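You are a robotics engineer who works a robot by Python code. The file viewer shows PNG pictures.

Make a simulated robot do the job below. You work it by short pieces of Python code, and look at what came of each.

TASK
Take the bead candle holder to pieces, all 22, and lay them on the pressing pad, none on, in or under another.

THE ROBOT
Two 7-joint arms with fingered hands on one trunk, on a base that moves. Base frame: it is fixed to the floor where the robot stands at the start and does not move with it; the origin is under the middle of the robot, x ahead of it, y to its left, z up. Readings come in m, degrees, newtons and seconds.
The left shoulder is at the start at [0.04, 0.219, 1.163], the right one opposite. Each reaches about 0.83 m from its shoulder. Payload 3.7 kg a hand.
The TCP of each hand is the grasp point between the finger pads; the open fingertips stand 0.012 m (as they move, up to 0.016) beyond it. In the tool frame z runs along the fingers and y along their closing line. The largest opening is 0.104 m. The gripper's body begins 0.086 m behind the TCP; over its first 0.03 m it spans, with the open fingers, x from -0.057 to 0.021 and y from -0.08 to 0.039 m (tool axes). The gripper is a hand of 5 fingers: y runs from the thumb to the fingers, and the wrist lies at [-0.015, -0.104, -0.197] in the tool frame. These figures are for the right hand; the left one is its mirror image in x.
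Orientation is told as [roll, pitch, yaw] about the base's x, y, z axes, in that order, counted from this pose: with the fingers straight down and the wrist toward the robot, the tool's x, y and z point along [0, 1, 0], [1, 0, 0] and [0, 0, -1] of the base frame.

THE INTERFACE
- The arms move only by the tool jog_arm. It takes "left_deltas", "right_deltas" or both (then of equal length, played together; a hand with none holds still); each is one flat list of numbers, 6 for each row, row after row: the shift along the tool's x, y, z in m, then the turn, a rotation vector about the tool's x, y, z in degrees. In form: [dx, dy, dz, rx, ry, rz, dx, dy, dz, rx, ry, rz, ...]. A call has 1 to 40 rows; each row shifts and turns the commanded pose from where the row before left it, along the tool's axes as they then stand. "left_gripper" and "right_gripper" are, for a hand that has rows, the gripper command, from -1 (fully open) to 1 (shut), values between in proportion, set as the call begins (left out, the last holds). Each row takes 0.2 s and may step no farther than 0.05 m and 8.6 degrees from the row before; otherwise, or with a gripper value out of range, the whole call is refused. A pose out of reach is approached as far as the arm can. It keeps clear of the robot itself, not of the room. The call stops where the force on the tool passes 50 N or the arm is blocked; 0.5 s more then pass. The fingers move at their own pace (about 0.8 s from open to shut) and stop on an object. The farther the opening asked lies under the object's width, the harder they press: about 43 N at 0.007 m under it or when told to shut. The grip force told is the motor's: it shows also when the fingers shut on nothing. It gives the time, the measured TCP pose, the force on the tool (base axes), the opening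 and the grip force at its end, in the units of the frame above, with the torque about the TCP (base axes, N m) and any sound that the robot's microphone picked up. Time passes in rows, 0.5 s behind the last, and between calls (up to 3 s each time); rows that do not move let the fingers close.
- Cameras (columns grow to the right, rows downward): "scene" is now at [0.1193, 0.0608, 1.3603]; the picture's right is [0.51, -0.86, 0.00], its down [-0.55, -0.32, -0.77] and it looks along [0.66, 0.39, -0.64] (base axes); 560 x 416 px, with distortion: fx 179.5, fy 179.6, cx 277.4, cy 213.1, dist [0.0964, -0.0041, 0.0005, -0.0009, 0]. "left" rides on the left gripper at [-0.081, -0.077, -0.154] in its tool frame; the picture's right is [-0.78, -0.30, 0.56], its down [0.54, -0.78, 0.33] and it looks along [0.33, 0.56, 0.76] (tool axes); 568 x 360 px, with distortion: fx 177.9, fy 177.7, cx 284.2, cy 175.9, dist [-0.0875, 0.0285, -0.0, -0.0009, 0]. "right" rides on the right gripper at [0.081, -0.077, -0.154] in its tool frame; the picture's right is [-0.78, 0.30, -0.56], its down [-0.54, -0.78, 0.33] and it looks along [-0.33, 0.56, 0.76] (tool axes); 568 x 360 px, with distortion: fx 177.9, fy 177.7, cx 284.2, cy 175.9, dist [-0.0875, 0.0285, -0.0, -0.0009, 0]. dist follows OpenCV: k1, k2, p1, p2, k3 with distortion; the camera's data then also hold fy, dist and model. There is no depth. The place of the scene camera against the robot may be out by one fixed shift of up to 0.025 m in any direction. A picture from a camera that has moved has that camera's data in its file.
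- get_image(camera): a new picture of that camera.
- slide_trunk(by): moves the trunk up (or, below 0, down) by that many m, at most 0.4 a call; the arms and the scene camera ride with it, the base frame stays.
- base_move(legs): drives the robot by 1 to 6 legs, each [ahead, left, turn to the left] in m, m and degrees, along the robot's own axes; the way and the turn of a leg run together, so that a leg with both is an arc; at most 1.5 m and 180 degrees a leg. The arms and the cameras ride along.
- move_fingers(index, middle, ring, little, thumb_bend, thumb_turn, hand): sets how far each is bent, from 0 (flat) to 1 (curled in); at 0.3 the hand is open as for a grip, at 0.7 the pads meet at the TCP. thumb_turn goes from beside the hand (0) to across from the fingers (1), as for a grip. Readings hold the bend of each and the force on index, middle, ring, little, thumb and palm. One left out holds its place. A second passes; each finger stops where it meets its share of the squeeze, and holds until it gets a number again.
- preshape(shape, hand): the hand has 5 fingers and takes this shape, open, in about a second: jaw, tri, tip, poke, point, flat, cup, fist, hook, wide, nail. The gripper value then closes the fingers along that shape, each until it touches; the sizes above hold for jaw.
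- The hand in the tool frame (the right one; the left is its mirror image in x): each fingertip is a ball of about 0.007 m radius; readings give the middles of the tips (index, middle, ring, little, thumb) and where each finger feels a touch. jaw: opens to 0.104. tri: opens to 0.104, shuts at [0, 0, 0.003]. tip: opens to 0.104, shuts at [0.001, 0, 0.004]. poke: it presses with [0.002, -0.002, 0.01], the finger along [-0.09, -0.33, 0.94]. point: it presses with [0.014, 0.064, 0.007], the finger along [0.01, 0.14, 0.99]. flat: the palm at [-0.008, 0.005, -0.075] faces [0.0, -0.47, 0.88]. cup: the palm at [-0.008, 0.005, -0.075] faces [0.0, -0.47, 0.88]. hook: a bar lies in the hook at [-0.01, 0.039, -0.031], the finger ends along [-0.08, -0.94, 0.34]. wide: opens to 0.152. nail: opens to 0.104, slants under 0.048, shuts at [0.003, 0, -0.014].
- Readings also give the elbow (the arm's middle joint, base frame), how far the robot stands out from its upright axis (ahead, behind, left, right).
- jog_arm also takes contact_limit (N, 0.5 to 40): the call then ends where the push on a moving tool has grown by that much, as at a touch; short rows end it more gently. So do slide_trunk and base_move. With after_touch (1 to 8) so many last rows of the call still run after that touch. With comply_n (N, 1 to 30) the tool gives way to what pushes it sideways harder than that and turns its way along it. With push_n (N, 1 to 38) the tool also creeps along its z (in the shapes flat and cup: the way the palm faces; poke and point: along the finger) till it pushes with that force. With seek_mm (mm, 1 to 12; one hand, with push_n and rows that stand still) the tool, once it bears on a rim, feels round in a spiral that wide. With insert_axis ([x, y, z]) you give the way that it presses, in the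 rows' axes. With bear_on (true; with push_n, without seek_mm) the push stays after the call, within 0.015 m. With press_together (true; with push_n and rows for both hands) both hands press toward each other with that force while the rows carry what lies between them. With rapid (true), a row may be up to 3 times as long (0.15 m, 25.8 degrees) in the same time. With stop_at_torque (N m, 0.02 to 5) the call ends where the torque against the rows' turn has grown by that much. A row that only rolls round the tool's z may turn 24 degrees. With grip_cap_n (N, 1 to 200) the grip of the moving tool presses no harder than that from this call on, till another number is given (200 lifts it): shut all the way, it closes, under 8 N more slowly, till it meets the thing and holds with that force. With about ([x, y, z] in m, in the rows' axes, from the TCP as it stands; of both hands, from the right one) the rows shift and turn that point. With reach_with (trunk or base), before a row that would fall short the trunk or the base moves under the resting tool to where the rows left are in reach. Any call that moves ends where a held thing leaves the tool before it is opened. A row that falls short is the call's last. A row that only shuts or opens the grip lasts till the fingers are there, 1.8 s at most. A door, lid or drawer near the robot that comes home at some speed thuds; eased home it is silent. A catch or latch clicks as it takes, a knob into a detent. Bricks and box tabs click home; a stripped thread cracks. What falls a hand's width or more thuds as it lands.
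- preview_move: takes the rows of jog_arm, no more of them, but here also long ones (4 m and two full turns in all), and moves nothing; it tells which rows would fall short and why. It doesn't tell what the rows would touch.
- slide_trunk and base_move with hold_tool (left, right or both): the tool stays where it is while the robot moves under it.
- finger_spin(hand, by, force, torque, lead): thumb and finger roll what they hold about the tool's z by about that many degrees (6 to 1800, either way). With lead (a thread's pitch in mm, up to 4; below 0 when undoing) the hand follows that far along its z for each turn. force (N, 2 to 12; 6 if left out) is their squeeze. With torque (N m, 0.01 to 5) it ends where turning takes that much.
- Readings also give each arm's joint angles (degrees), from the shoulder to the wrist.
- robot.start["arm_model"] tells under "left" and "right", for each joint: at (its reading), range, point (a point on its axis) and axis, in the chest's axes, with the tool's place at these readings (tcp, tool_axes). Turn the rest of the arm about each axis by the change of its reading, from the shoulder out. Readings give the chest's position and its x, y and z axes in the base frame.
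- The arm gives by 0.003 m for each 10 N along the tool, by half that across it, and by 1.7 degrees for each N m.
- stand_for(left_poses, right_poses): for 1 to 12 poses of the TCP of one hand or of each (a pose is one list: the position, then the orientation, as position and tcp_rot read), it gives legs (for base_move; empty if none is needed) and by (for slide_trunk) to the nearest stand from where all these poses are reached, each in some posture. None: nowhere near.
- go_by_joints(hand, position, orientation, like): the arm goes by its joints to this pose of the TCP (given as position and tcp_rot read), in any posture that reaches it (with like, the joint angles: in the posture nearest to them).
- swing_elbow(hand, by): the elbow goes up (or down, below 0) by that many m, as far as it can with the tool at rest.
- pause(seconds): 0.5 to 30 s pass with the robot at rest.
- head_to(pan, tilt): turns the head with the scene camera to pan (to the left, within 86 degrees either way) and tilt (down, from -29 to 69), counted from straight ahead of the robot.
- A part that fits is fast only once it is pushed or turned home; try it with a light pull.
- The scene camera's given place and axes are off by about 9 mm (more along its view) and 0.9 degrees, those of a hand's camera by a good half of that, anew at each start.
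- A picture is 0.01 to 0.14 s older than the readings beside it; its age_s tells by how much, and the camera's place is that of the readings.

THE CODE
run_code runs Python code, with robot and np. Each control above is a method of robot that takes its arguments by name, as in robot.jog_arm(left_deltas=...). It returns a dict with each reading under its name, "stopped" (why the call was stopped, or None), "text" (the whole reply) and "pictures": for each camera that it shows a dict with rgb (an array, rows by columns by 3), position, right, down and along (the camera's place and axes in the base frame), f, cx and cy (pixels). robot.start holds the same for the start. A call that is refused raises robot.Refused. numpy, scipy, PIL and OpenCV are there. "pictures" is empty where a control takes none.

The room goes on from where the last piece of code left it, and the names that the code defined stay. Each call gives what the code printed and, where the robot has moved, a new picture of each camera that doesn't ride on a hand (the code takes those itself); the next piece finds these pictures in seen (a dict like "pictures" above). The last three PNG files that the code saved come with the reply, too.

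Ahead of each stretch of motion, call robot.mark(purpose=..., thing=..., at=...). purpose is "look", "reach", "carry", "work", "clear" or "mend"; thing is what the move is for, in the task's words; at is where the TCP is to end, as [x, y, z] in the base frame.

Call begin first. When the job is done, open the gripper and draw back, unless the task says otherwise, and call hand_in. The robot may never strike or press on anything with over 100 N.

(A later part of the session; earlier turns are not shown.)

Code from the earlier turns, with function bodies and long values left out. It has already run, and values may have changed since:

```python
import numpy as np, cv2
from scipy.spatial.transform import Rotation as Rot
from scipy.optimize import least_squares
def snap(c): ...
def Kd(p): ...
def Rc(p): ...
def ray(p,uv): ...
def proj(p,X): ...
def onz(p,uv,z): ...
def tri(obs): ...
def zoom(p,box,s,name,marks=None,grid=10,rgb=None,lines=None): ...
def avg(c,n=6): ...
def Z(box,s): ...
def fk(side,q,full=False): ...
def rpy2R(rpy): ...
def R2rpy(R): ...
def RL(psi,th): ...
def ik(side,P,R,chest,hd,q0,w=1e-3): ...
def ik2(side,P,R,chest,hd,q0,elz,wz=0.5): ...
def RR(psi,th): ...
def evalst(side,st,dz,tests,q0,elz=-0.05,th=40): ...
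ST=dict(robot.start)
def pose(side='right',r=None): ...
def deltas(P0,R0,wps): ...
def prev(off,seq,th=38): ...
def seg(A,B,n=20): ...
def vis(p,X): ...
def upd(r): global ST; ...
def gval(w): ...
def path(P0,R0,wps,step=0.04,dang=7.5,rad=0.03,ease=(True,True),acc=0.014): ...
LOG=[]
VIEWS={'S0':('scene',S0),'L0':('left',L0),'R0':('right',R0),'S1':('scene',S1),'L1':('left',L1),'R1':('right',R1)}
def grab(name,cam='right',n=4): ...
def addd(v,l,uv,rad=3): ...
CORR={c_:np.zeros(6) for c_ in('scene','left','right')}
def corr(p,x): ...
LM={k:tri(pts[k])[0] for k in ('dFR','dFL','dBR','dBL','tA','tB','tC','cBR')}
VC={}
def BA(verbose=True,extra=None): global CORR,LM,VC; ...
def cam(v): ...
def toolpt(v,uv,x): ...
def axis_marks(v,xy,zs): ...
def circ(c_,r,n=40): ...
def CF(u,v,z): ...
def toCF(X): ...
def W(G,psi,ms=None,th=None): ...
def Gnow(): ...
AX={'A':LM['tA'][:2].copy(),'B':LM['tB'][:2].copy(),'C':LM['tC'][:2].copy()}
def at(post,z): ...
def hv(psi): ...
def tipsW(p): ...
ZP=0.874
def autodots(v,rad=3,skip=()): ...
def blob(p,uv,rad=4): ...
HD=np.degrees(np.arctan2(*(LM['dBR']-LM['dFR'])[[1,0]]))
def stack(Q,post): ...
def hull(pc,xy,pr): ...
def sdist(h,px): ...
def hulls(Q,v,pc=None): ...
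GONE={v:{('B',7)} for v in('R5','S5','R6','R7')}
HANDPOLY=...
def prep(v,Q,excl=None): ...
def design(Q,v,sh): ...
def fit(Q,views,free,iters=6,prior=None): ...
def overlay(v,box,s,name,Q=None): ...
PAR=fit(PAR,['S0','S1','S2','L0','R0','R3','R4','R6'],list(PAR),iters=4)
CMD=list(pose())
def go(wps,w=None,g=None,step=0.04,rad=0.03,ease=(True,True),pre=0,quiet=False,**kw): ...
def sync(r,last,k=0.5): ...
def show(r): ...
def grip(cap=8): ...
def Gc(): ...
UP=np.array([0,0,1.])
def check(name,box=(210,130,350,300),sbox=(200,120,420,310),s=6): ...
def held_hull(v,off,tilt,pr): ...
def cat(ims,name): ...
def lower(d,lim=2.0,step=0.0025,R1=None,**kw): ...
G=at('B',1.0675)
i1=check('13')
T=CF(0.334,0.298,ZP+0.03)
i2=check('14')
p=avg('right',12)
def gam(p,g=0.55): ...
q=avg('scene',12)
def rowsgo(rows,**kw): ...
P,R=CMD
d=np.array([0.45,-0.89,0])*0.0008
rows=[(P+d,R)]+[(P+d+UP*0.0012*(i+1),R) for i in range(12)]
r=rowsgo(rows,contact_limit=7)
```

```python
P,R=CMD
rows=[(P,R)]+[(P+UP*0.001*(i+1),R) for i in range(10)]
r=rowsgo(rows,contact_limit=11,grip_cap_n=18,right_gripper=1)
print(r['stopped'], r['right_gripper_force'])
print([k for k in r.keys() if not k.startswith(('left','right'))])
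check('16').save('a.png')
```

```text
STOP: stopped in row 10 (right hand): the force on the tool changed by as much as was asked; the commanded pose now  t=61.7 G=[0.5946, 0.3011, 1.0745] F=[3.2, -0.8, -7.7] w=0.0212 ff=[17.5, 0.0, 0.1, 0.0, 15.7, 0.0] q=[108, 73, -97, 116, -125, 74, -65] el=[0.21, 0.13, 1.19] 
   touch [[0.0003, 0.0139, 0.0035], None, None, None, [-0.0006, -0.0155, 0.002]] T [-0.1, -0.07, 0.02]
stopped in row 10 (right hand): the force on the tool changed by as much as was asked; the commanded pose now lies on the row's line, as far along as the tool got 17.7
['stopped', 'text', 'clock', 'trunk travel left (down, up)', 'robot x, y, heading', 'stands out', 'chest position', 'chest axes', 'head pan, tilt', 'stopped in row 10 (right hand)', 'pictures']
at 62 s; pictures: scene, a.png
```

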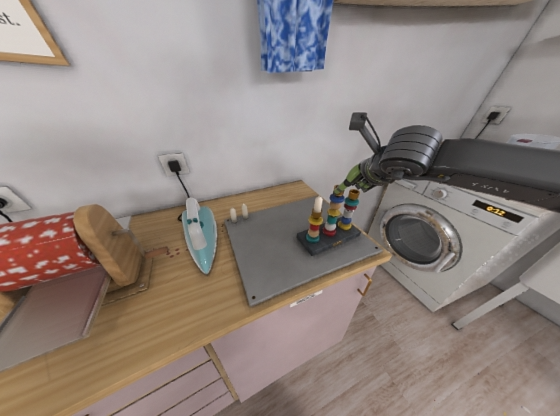

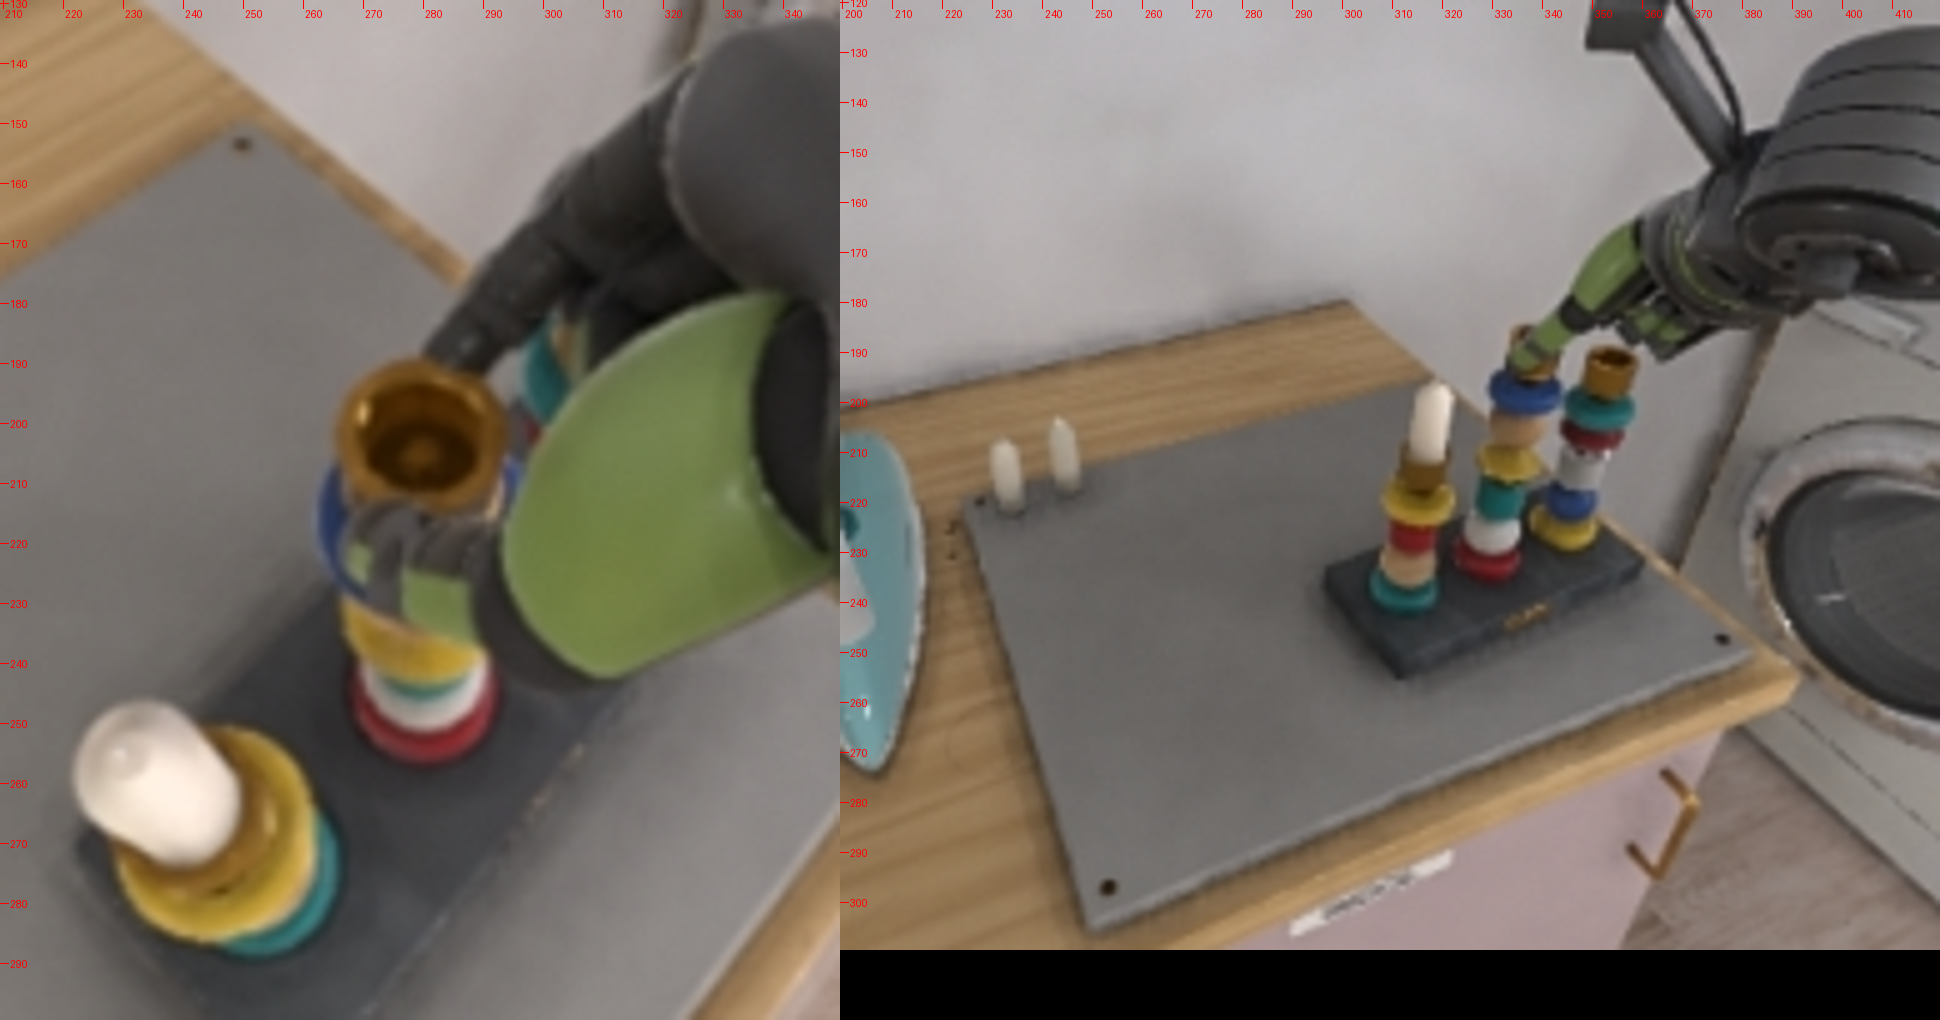

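```python
Gn=Gc()
for th in (35,15,0):
    wps=[W(Gn,28,th=th)]+[W(Gn,p_,th=th) for p_ in range(43,180,15)]
    print(th,robot.preview_move(right_deltas=deltas(CMD[0],CMD[1],wps))['text'][:500])
    wps=[W(Gn,28,th=th)]+[W(Gn,p_,th=th) for p_ in range(13,-80,-15)]
    print(th,robot.preview_move(right_deltas=deltas(CMD[0],CMD[1],wps))['text'][:500])
print(ST['right joints allow a turn about the tool\'s z of'])
```

```text
35 right hand would fall short: row 6, 7, 8, 9, 10, 11 (row 6: joint 7 at its end (1 is at the shoulder); short by 0.0 m and 6.0 degrees; no clear posture reaches the last pose from here; it does with the base 0.2 m ahead and 0.0 to the left; with reach_with the robot looks for a place from which the rows are in reach)
right fingertips at the last pose, as now bent (base frame): [[0.589, 0.319, 1.074], [0.634, 0.302, 1.12], [0.65, 0.301, 1.116], [0.663, 0.3, 1.113], [0.592, 0.281, 1.075]]
35 every row is in reach
right fingertips at the last pose, as now bent (base frame): [[0.574, 0.293, 1.074], [0.579, 0.34, 1.121], [0.576, 0.357, 1.116], [0.573, 0.369, 1.114], [0.61, 0.305, 1.075]]
15 right hand would fall short: row 6, 7, 8, 9, 10, 11 (row 6: joint 7 at its end (1 is at the shoulder); short by 0.0 m and 3.0 degrees; the last pose is in reach with the trunk moved by 0.05 m; with reach_with the robot looks for a place from which the rows are in reach)
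right fingertips at the last pose, as now bent (base frame): [[0.59, 0.319, 1.073], [0.616, 0.301, 1.132], [0.633, 0.3, 1.133], [0.646, 0.299, 1.135], [0.592, 0.281, 1.074]]
15 every row is in reach
right fingertips at the last pose, as now bent (base frame): [[0.574, 0.293, 1.074], [0.585, 0.323, 1.132], [0.581, 0.34, 1.134], [0.579, 0.353, 1.136], [0.61, 0.306, 1.075]]
0 right hand would fall short: row 7, 8, 9, 10, 11 (row 7: joint 7 at its end (1 is at the shoulder); short by 0.001 m and 14.0 degrees; another posture of the arm reaches the last pose; with reach_with the robot looks for a place from which the rows are in reach)
right fingertips at the last pose, as now bent (base frame): [[0.59, 0.319, 1.073], [0.6, 0.3, 1.136], [0.616, 0.299, 1.142], [0.628, 0.298, 1.147], [0.592, 0.281, 1.074]]
0 right hand would fall short: row 7, 8 (row 7: joint 3, 6 at its end (1 is at the shoulder); short by 0.001 m and 3.0 degrees; the last pose is in reach with the trunk moved by 0.05 m; with reach_with the robot looks for a place from which the rows are in reach)
right fingertips at the last pose, as now bent (base frame): [[0.574, 0.293, 1.073], [0.59, 0.308, 1.136], [0.587, 0.324, 1.142], [0.585, 0.336, 1.147], [0.61, 0.306, 1.074]]
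[270.0, -60.0]
at 62 s; pictures: scene
```

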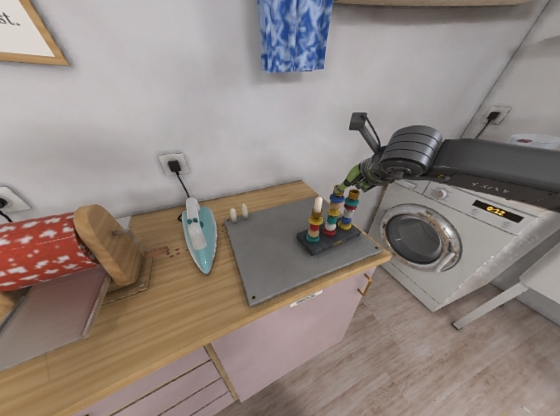

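```python
P,R=CMD
r=rowsgo([(P+np.array([0.0004,0,-0.0012]),R),(P+np.array([0.0008,0,-0.0024]),R),(P+np.array([0.0008,0,-0.0024]),R),(P+np.array([0.0008,0,-0.0024]),R)])
i1=check('17')
def turnrows(deg,step=6,cen=None,rise=0):
    P,R=CMD; C=P+R@(np.array([-0.0002,-0.0008,0.003]) if cen is None else cen); n=int(np.ceil(abs(deg)/step)); rows=[]
    for i in range(n):
        Q=Rot.from_euler('z',deg*(i+1)/n,degrees=True).as_matrix(); rows.append((C+Q@(P-C)+UP*rise*(i+1)/n,Q@R))
    return rows
r=rowsgo(turnrows(30,step=4),stop_at_torque=0.35); print(r['stopped'], r['right_tcp_rot'])
i2=check('18'); i1.save('a.png'); i2.save('b.png')
```

```text
t=62.5 G=[0.5949, 0.2988, 1.0725] F=[3.5, -0.8, -5.0] w=0.0213 ff=[17.5, 0.0, 0.1, 0.1, 15.4, 0.0] q=[108, 73, -97, 116, -125, 74, -65] el=[0.21, 0.13, 1.19] 
   touch [[-0.0001, 0.0139, 0.0043], None, None, None, [-0.0002, -0.0148, 0.0025]] T [-0.1, -0.09, 0.05]
t=64.6 G=[0.5956, 0.2992, 1.0726] F=[3.6, -0.2, -4.0] w=0.0213 ff=[18.8, 0.0, 0.1, 0.0, 16.0, 0.0] q=[106, 79, -95, 106, -100, 52, -110] el=[0.18, 0.12, 1.18] 
   touch [[-0.0001, 0.0136, 0.0039], None, None, None, [0.0012, -0.0146, 0.002]] T [-0.02, -0.1, -0.06]
None [35.1, -0.5, -26.4]
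at 65 s; pictures: scene, a.png, b.png
```

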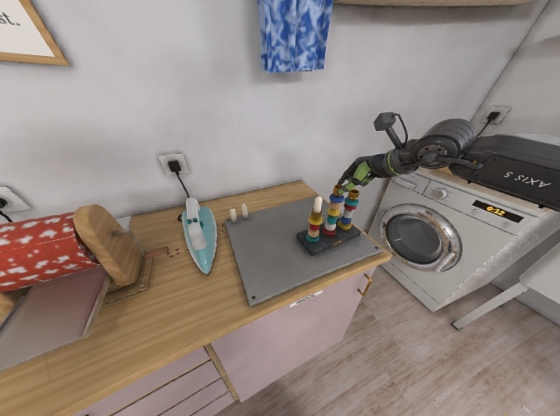

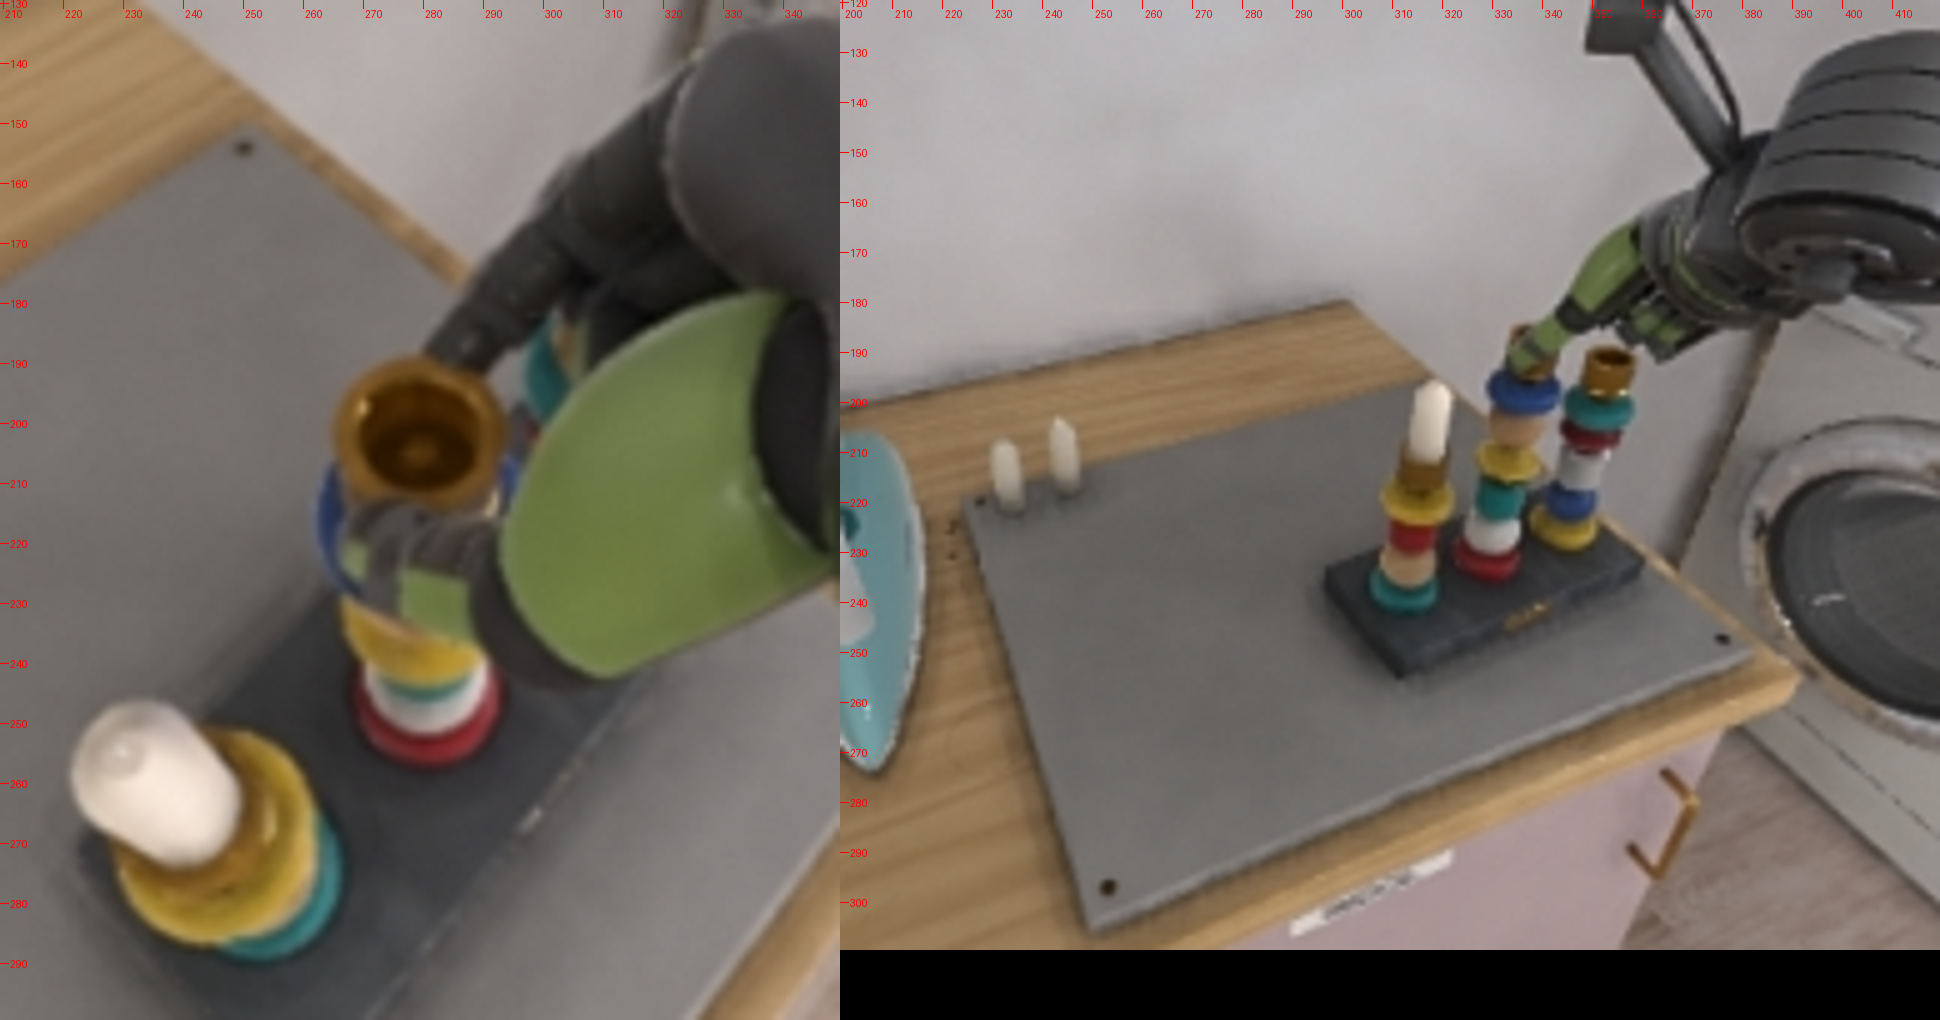

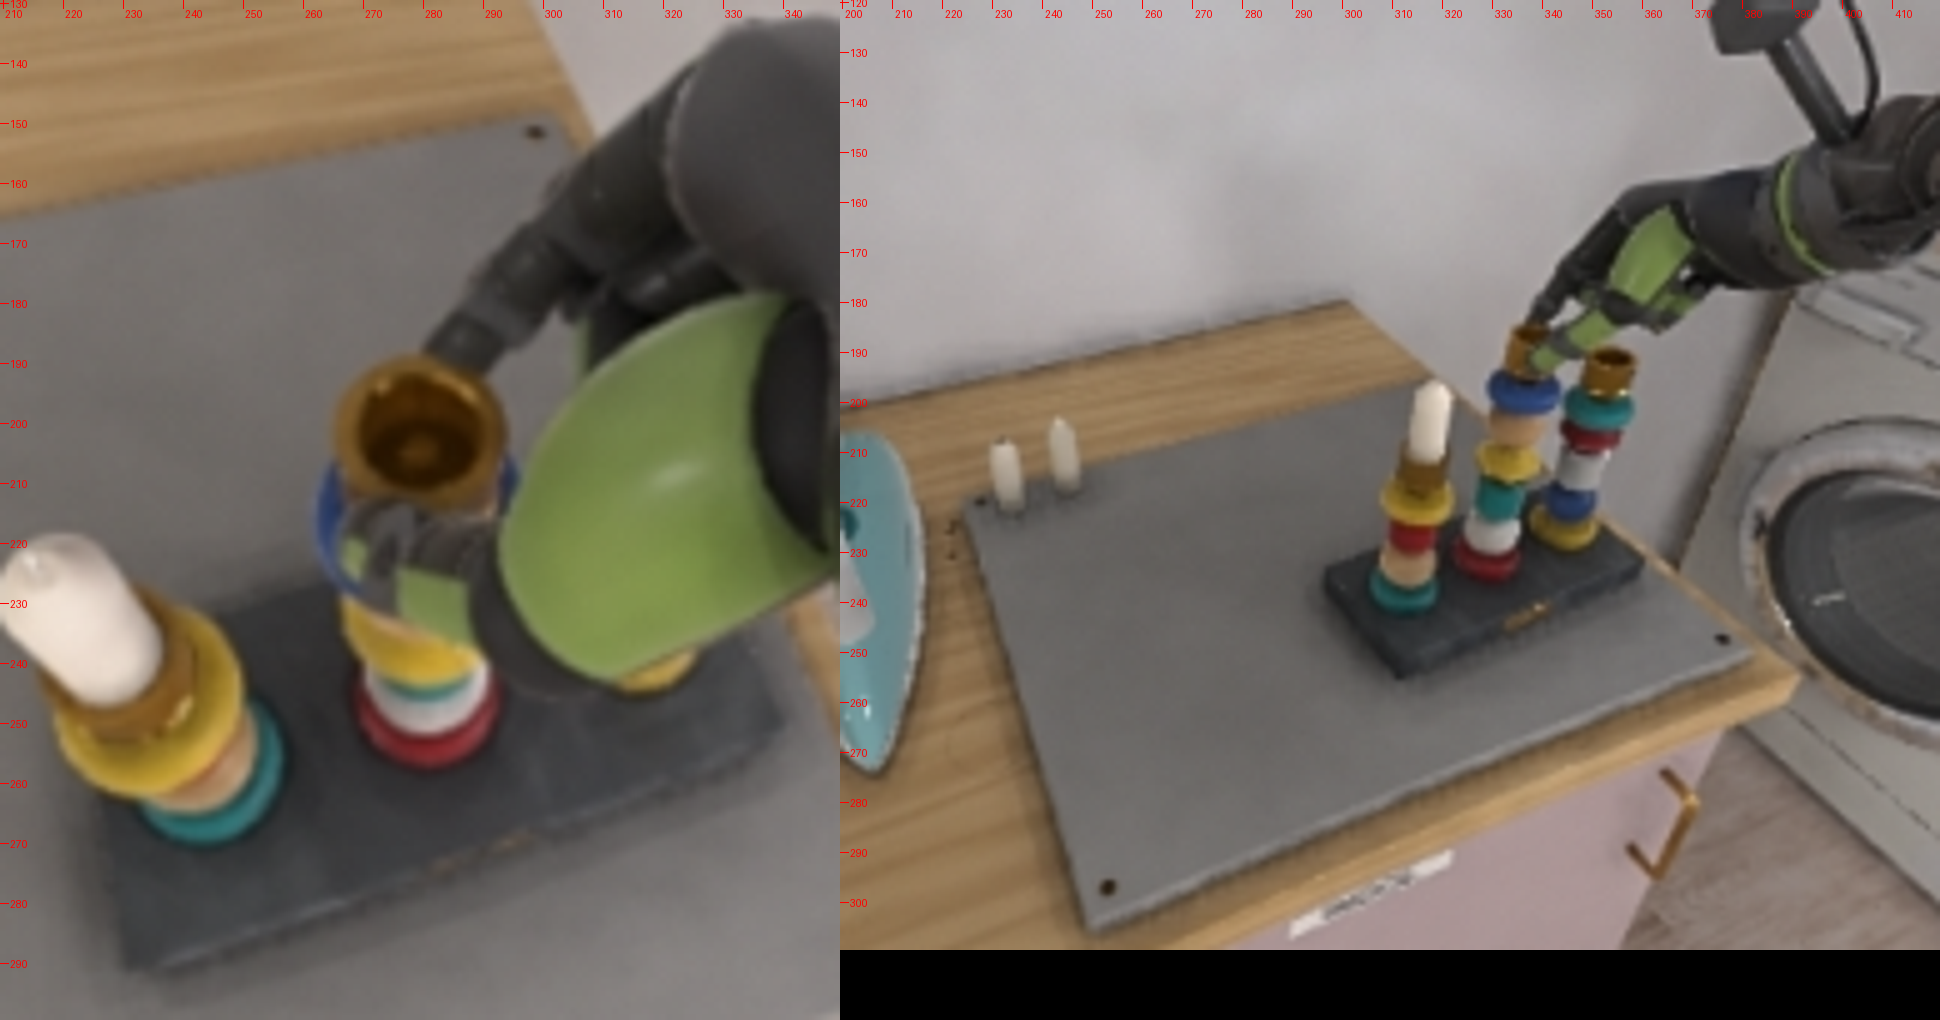

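```python
PAR['lx']=0.;PAR['ly']=0.
def hulls(Q,v,pc=None):
    pc=pc or cam(v); out=[]
    order=sorted('ABC',key=lambda k:-np.hypot(Q[k+'x']-pc['position'][0],Q[k+'y']-pc['position'][1]))
    for k in order:
        for i,(t,pr,z0,z1) in enumerate(stack(Q,k)):
            if (k,i) in GONE.get(v,()): continue
            f=((z0+z1)/2-0.9)/0.17
            out.append(((k,i),hull(pc,(Q[k+'x']+Q['lx']*f,Q[k+'y']+Q['ly']*f),pr)))
    return out
def fixview(v,skip=()):
    """set a view's own small correction from the pad dots"""
    VC.pop(v,None)
    ds=[(l,q) for l,q,d,c_,m in autodots(v,skip=skip) if c_>30 and np.abs(d).max()<2.5]
    c_,p=VIEWS[v]
    def f(x): 
        pc=corr(p,CORR[c_]+x); return np.r_[np.concatenate([(proj(pc,LM[l])-q)/0.25 for l,q in ds]+[np.zeros(0)]),x[:3]/0.0009,x[3:]/np.radians(0.12)]
    VC[v]=least_squares(f,np.zeros(6),x_scale=0.001).x; return [l for l,q in ds],(VC[v][:3]*1000).round(1)
HP2=np.array([(272,196),(280,180),(300,150),(325,128),(352,126),(450,185),(568,195),(568,360),(415,360),(385,285),(345,235),(305,248),(285,242),(270,234),(264,220),(270,210),(292,210),(296,200),(290,188)],np.int32)
for v in('R17','R18','S18','S17'):
    GONE[v]={('B',7),('C',6)}; print(fixview(v,skip=('dBR',) if v[0]=='S' else ()))
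Q=dict(PAR); Q['Bx']+=0.004; Q['Cx']+=0.008
for v in('R17','R18'): prep(v,Q,HP2)
prep('S18',Q,[(336,188),(342,178),(380,150),(400,180),(365,190),(348,191),(339,195)])
Q=fit(Q,['R17','R18','S18'],['Ax','Ay','Bx','By','Cx','Cy','lx','ly','zb'],iters=6)
overlay('S18',(295,168,370,258),10,'a.png',Q); overlay('R18',(205,175,345,295),8,'b.png',Q)
```

```text
(['dBR'], array([-0.4,  0.2, -0. ]))
(['dFR', 'dBR'], array([ 0.2, -0.1, -0.1]))
(['dFR', 'dFL', 'dBL'], array([-0.2,  0. , -0.2]))
(['dFR', 'dFL', 'dBL'], array([-0.2,  0. , -0.1]))
0 1738.1; 1 1361.9; 2 1332.5; 3 1327.3; 4 1325.9; 5 1325.5; 
{'Ax': (np.float64(585.5), np.float64(0.2)), 'Ay': (np.float64(370.2), np.float64(0.2)), 'Bx': (np.float64(596.4), np.float64(0.2)), 'By': (np.float64(301.5), np.float64(0.2)), 'Cx': (np.float64(607.3), np.float64(0.5)), 'Cy': (np.float64(232.4), np.float64(0.5)), 'lx': (np.float64(-1.1), np.float64(0.2)), 'ly': (np.float64(-0.3), np.float64(0.2)), 'zb': (np.float64(902.5), np.float64(0.4))}
{'R17': [-0.25, -0.14], 'R18': [-0.65, 0.19], 'S18': [-0.48, 0.33]}
at 65 s; pictures: a.png, b.png
```

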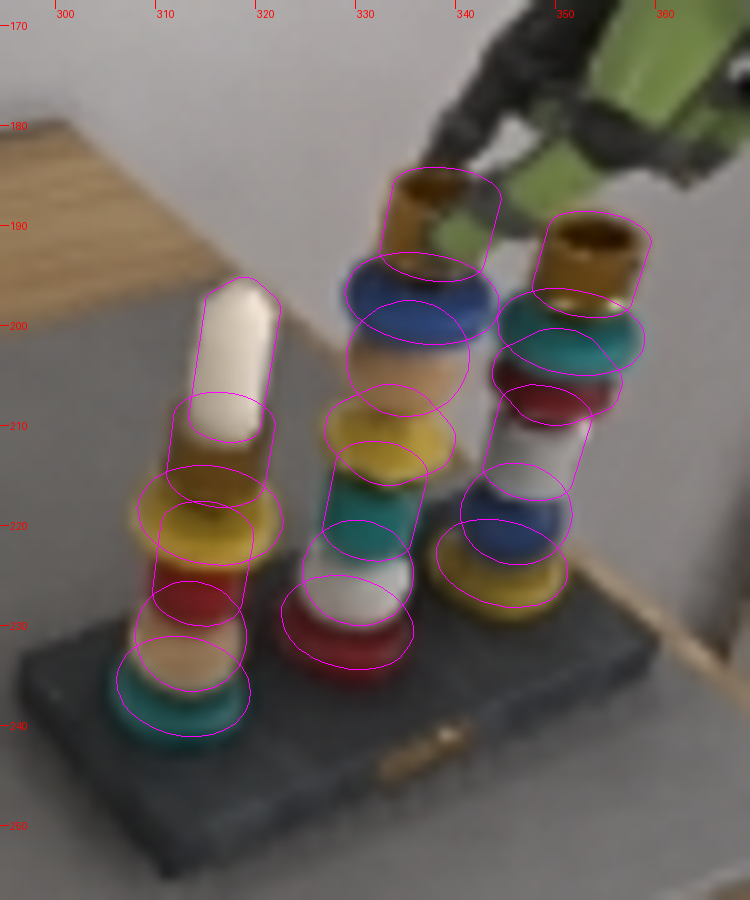

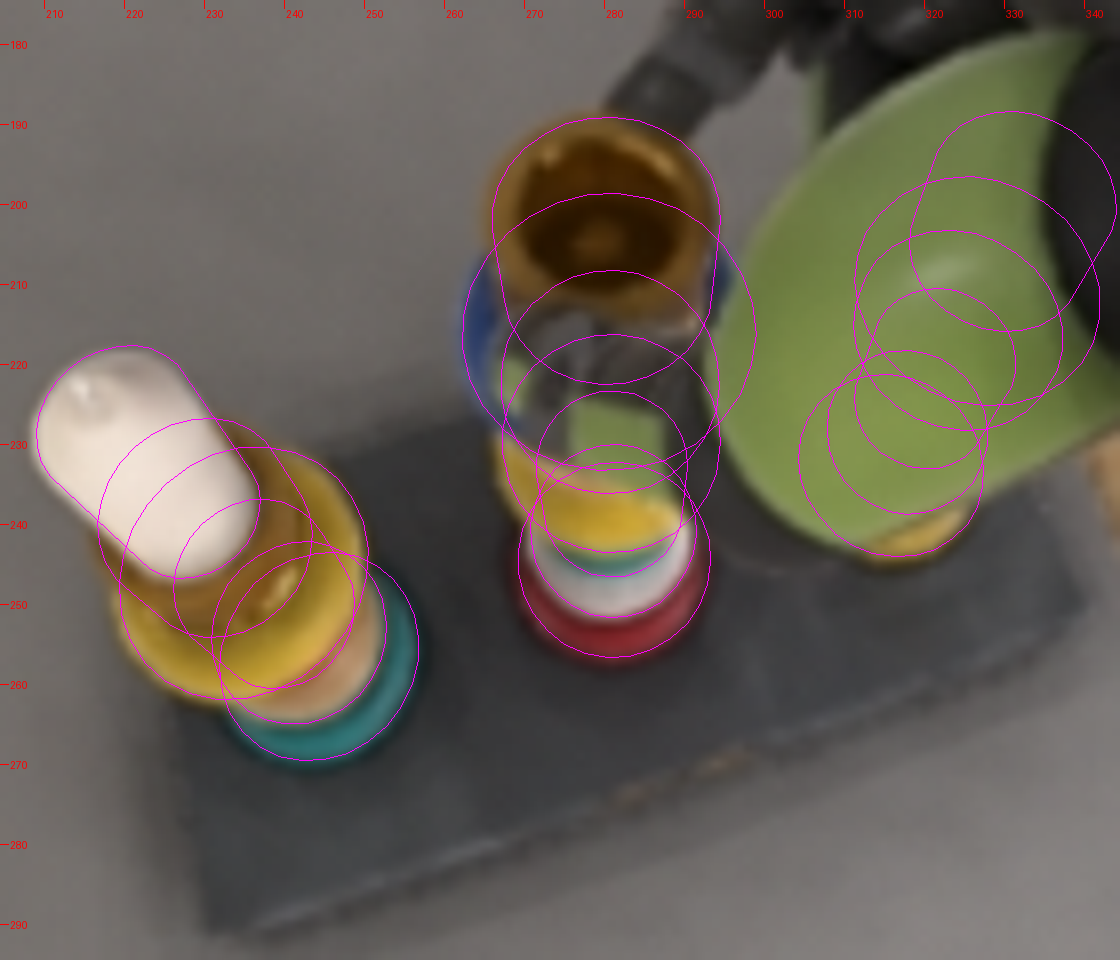

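```python
rows=turnrows(42,step=6)
rows=[(P+np.array([0.0015,0,-0.0004])*min(1,(i+1)/3),R) for i,(P,R) in enumerate(rows)]
rows+=[rows[-1]]*2
r=rowsgo(rows,stop_at_torque=0.35,grip_cap_n=10); print(r['stopped'], r['right_tcp_rot'])
check('19').save('a.png')
```

```text
t=67.0 G=[0.5959, 0.2993, 1.0739] F=[3.2, 0.8, -0.9] w=0.0226 ff=[11.2, 0.0, 0.0, 0.0, 7.8, 0.0] q=[61, 57, -26, 74, -83, 85, -173] el=[0.27, 0.17, 1.09] 
   touch [[0.0002, 0.0151, 0.0038], None, None, None, [-0.0003, -0.014, 0.0009]] T [0.02, -0.01, -0.02]
None [35.2, -0.5, 13.6]
at 67 s; pictures: scene, a.png
```

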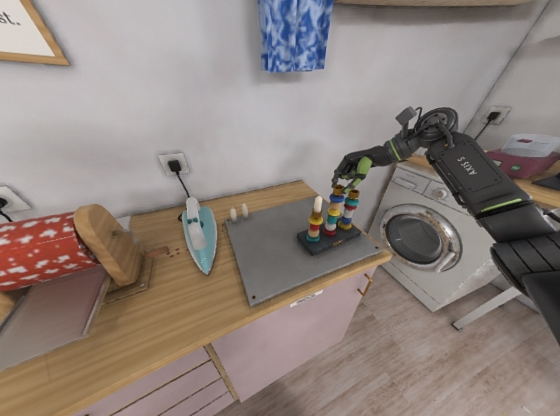

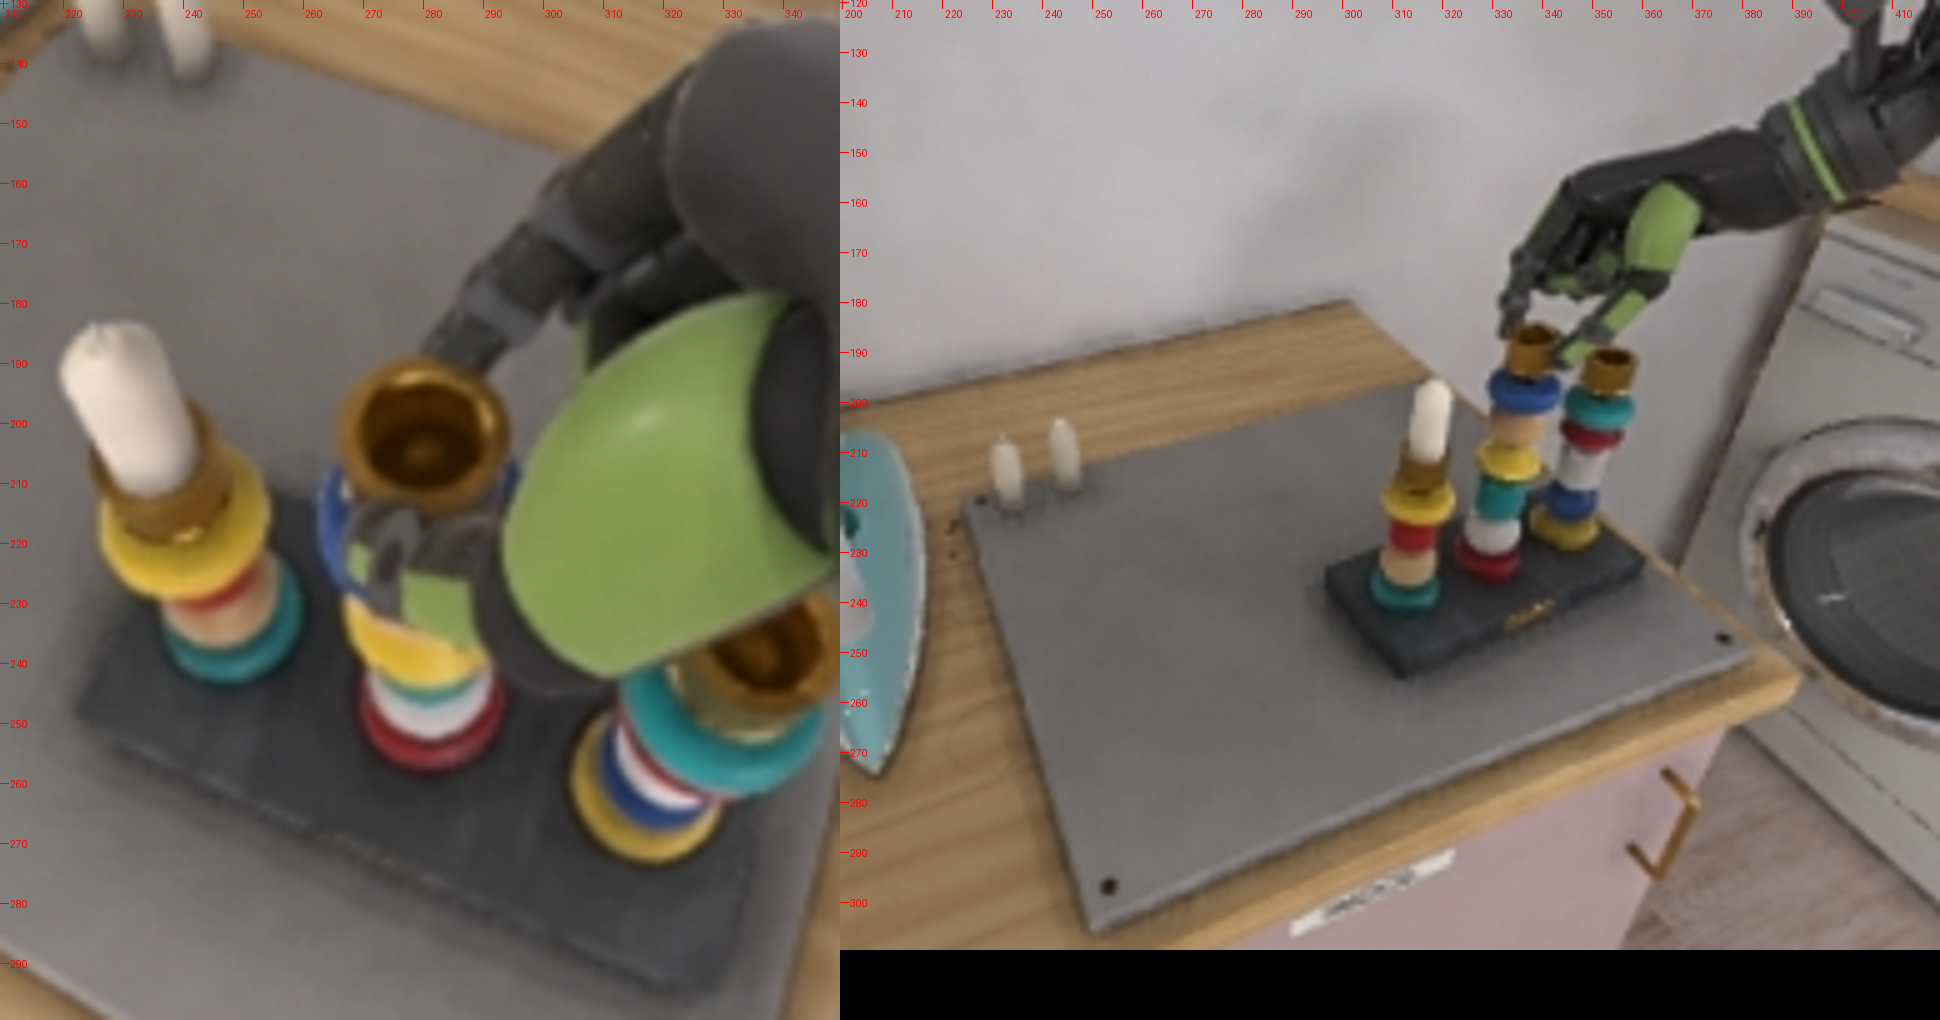

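```python
GZ=np.array([0,0,0.0035])
def WV(G,psi): R=RR(psi+HD,0); return (np.array(G,float)-R@GZ,R)
G=np.array([0.5966,0.3014,1.0695])
robot.mark(purpose='reach',thing='middle candle cup',at=list(WV(G,55)[0]))
P0,R0=CMD
rows=path(P0,R0,[WV(G,55)]); print(len(rows),robot.preview_move(right_deltas=deltas(P0,R0,rows))['text'])
r=go([WV(G,55)],w=0.046,pre=1)
i=check('20'); GONE['R20']=GONE['S20']={('B',7),('C',6)}
print(fixview('R20'),fixview('S20',skip=('dBR',)))
i.save('a.png')
Q['lx']=Q['ly']=0; Q['zb']=PAR['zb']
overlay('R20',(200,150,345,295),8,'b.png',Q)
```

```text
10 every row is in reach
right fingertips at the last pose, as now bent (base frame): [[0.61, 0.292, 1.067], [0.588, 0.295, 1.131], [0.578, 0.282, 1.137], [0.571, 0.272, 1.142], [0.577, 0.312, 1.069]]
rows 11 err mm [-3.7 -0.2 -2.6] deg [-0.1  0.2 -1. ] t=71.0 G=[0.5916, 0.3013, 1.0677] F=[-0.3, -0.5, -0.2] w=0.045 ff=[0.0, 0.0, 0.0, 0.1, 0.0, 0.0] q=[75, 53, -48, 101, -131, 105, -122] el=[0.3, 0.18, 1.12] 
(['dFR', 'dBR'], array([0.3, 0.2, 0. ])) (['dFR', 'dFL', 'dBL'], array([-0.1,  0.1, -0.1]))
at 71 s; pictures: scene, a.png, b.png
```

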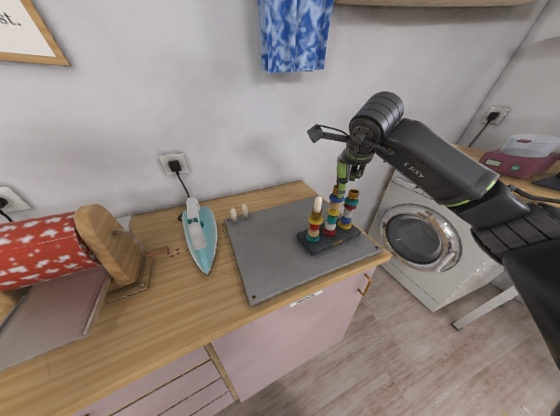

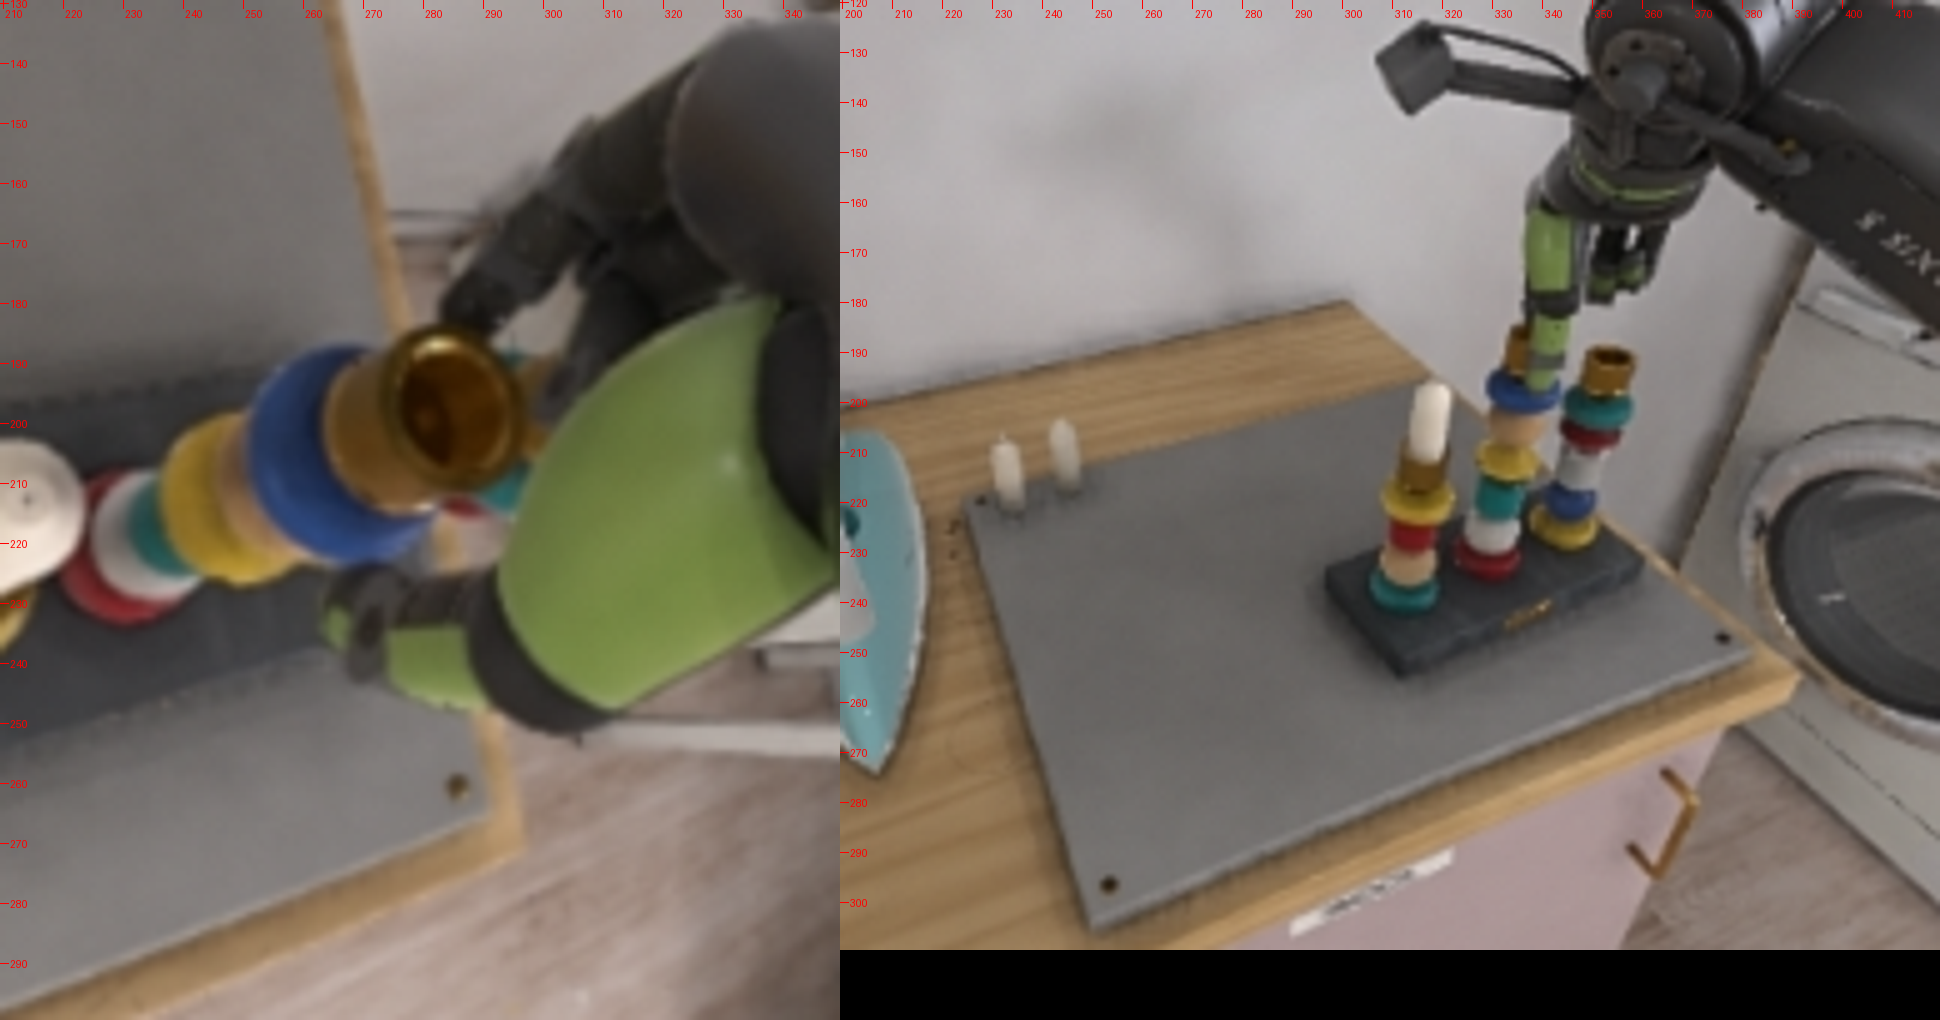

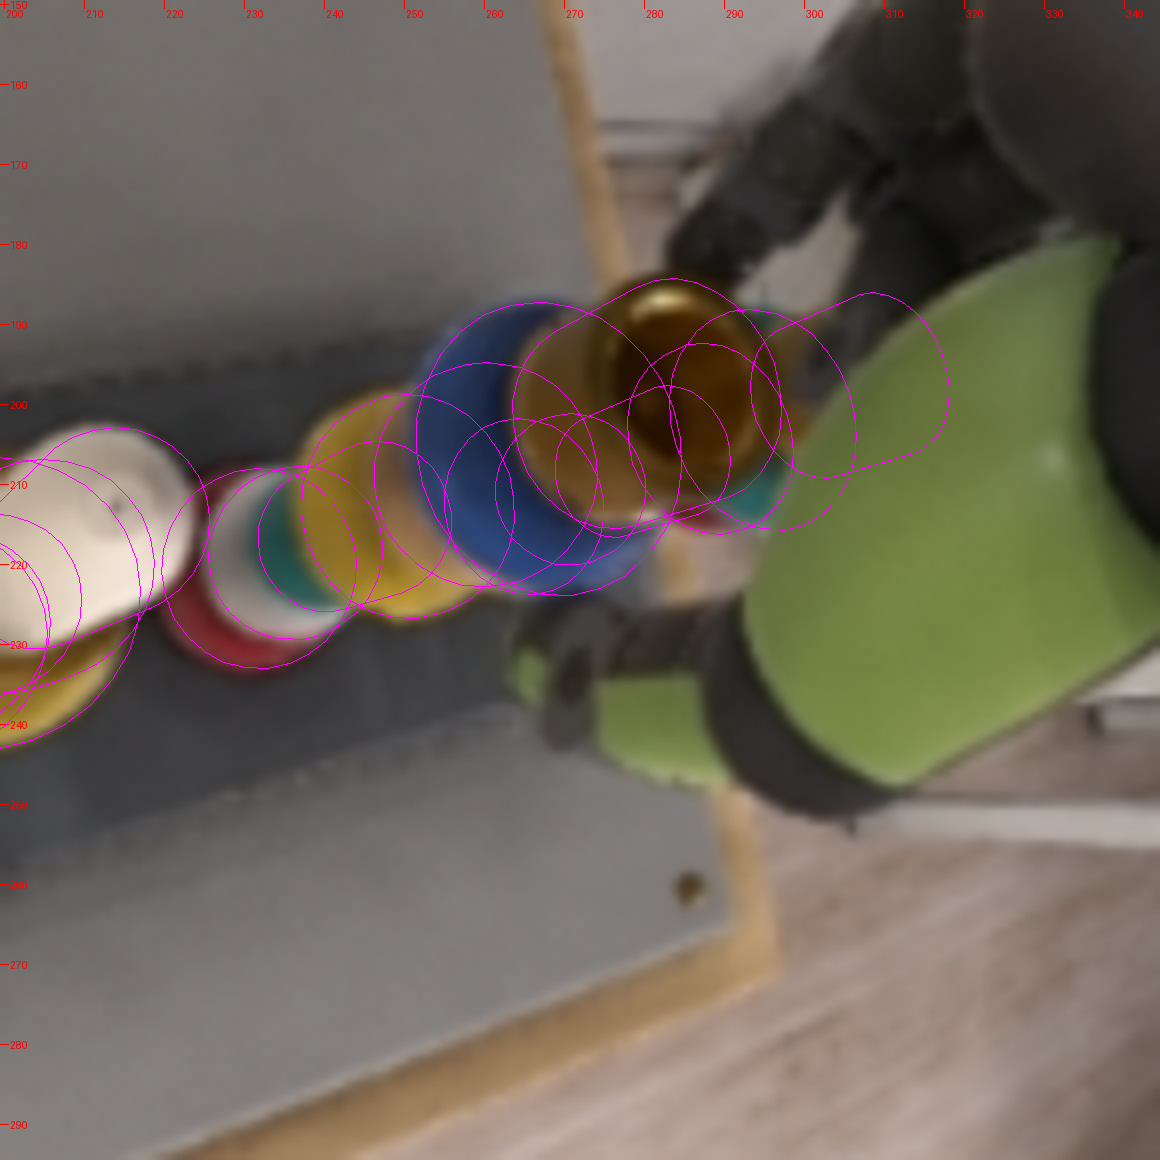

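```python
prep('R20',Q,HANDPOLY); prep('S20',Q,[(336,199),(336,150),(360,150),(360,183),(346,183),(346,199)])
Q=fit(Q,['R20','S20'],['Ax','Ay','Bx','By','Cx','Cy','zb'],iters=4)
for k in 'ABC': AX[k]=np.array([Q[k+'x'],Q[k+'y']]); print(k,AX[k].round(4))
CMD[:]=pose()
G=at('B',1.0695)
r=go([WV(G,55)])
robot.mark(purpose='work',thing='middle candle cup',at=list(WV(G,55)[0]))
r=upd(robot.finger_spin(hand='right',by=-360,force=5,lead=-1.5)); LOG.append(r); show(r)
print([l for l in r['text'].split('\n') if not l.startswith('left')])
check('21').save('a.png')
```

```text
0 1536.7; 1 1147.3; 2 1086.9; 3 1079.2; 
{'Ax': (np.float64(586.0), np.float64(0.1)), 'Ay': (np.float64(372.1), np.float64(0.2)), 'Bx': (np.float64(597.3), np.float64(0.2)), 'By': (np.float64(302.9), np.float64(0.3)), 'Cx': (np.float64(607.9), np.float64(0.3)), 'Cy': (np.float64(234.3), np.float64(0.4)), 'zb': (np.float64(902.2), np.float64(0.3))}
{'R20': [0.0, 0.35], 'S20': [0.08, 0.44]}
A [0.586  0.3721]
B [0.5973 0.3029]
C [0.6079 0.2343]
rows 1 err mm [ 2.  -0.7  0.1] deg [-0.   0.4  0.1] t=71.6 G=[0.5979, 0.3023, 1.0704] F=[0.0, -0.2, -0.2] w=0.045 ff=[0.1, 0.1, 0.1, 0.0, 0.0, 0.1] q=[76, 53, -48, 99, -130, 105, -123] el=[0.3, 0.18, 1.12] 
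t=133.5 G=[0.5961, 0.3004, 1.0748] F=[-0.5, -0.4, -0.9] w=0.03 ff=[0.1, 0.0, 0.1, 0.0, 0.0, 0.0] q=[104, 59, -86, 99, -115, 90, -114] el=[0.27, 0.17, 1.2] 
['clock: 133.5', 'right_position: [0.5975, 0.3004, 1.0775]', 'right_tcp_rot: [-0.7, 0.2, -29.1]', 'right_force: [-0.5, -0.4, -0.9]', 'right_mean force: [0.06, -0.1, -0.22]', 'right_torque: [-0.02, 0.01, -0.03]', 'right_width: 0.03', 'right_gripper_force: 0.0', 'right_shape: tip', 'right_bend: [0.58, 0.93, 0.96, 0.97, 0.59, 1.0]', 'right_finger forces: [0.1, 0.0, 0.1, 0.0, 0.0, 0.0]', 'right_fingertips: [[0.0005, 0.0218, 0.0042], [-0.0078, -0.0026, -0.0478], [-0.0246, -0.0077, -0.056], [-0.0357, -0.009, -0.0631], [0.0006, -0.0242, 0.0035]]', 'right_joint angles: [103.6, 59.2, -86.4, 99.2, -115.1, 90.5, -114.0]', 'right_elbow: [0.2743, 0.1695, 1.2007]', 'trunk travel left (down, up): [-0.396, 0.076]', 'robot x, y, heading: [0.0607, 0.6436, -0.1]', 'stands out: [0.584, 0.347, 0.56, 0.549]', 'chest position: [0.0614, 0.6481, 1.1583]', 'chest axes: [[1.0, 0.0032, -0.0006], [-0.0032, 1.0, -0.0001], [0.0006, 0.0001, 1.0]]', 'head pan, tilt: [-18.1, 38.0]', 'fingers rolled: -360.0', 'strokes: 6']
at 134 s; pictures: scene, a.png
```

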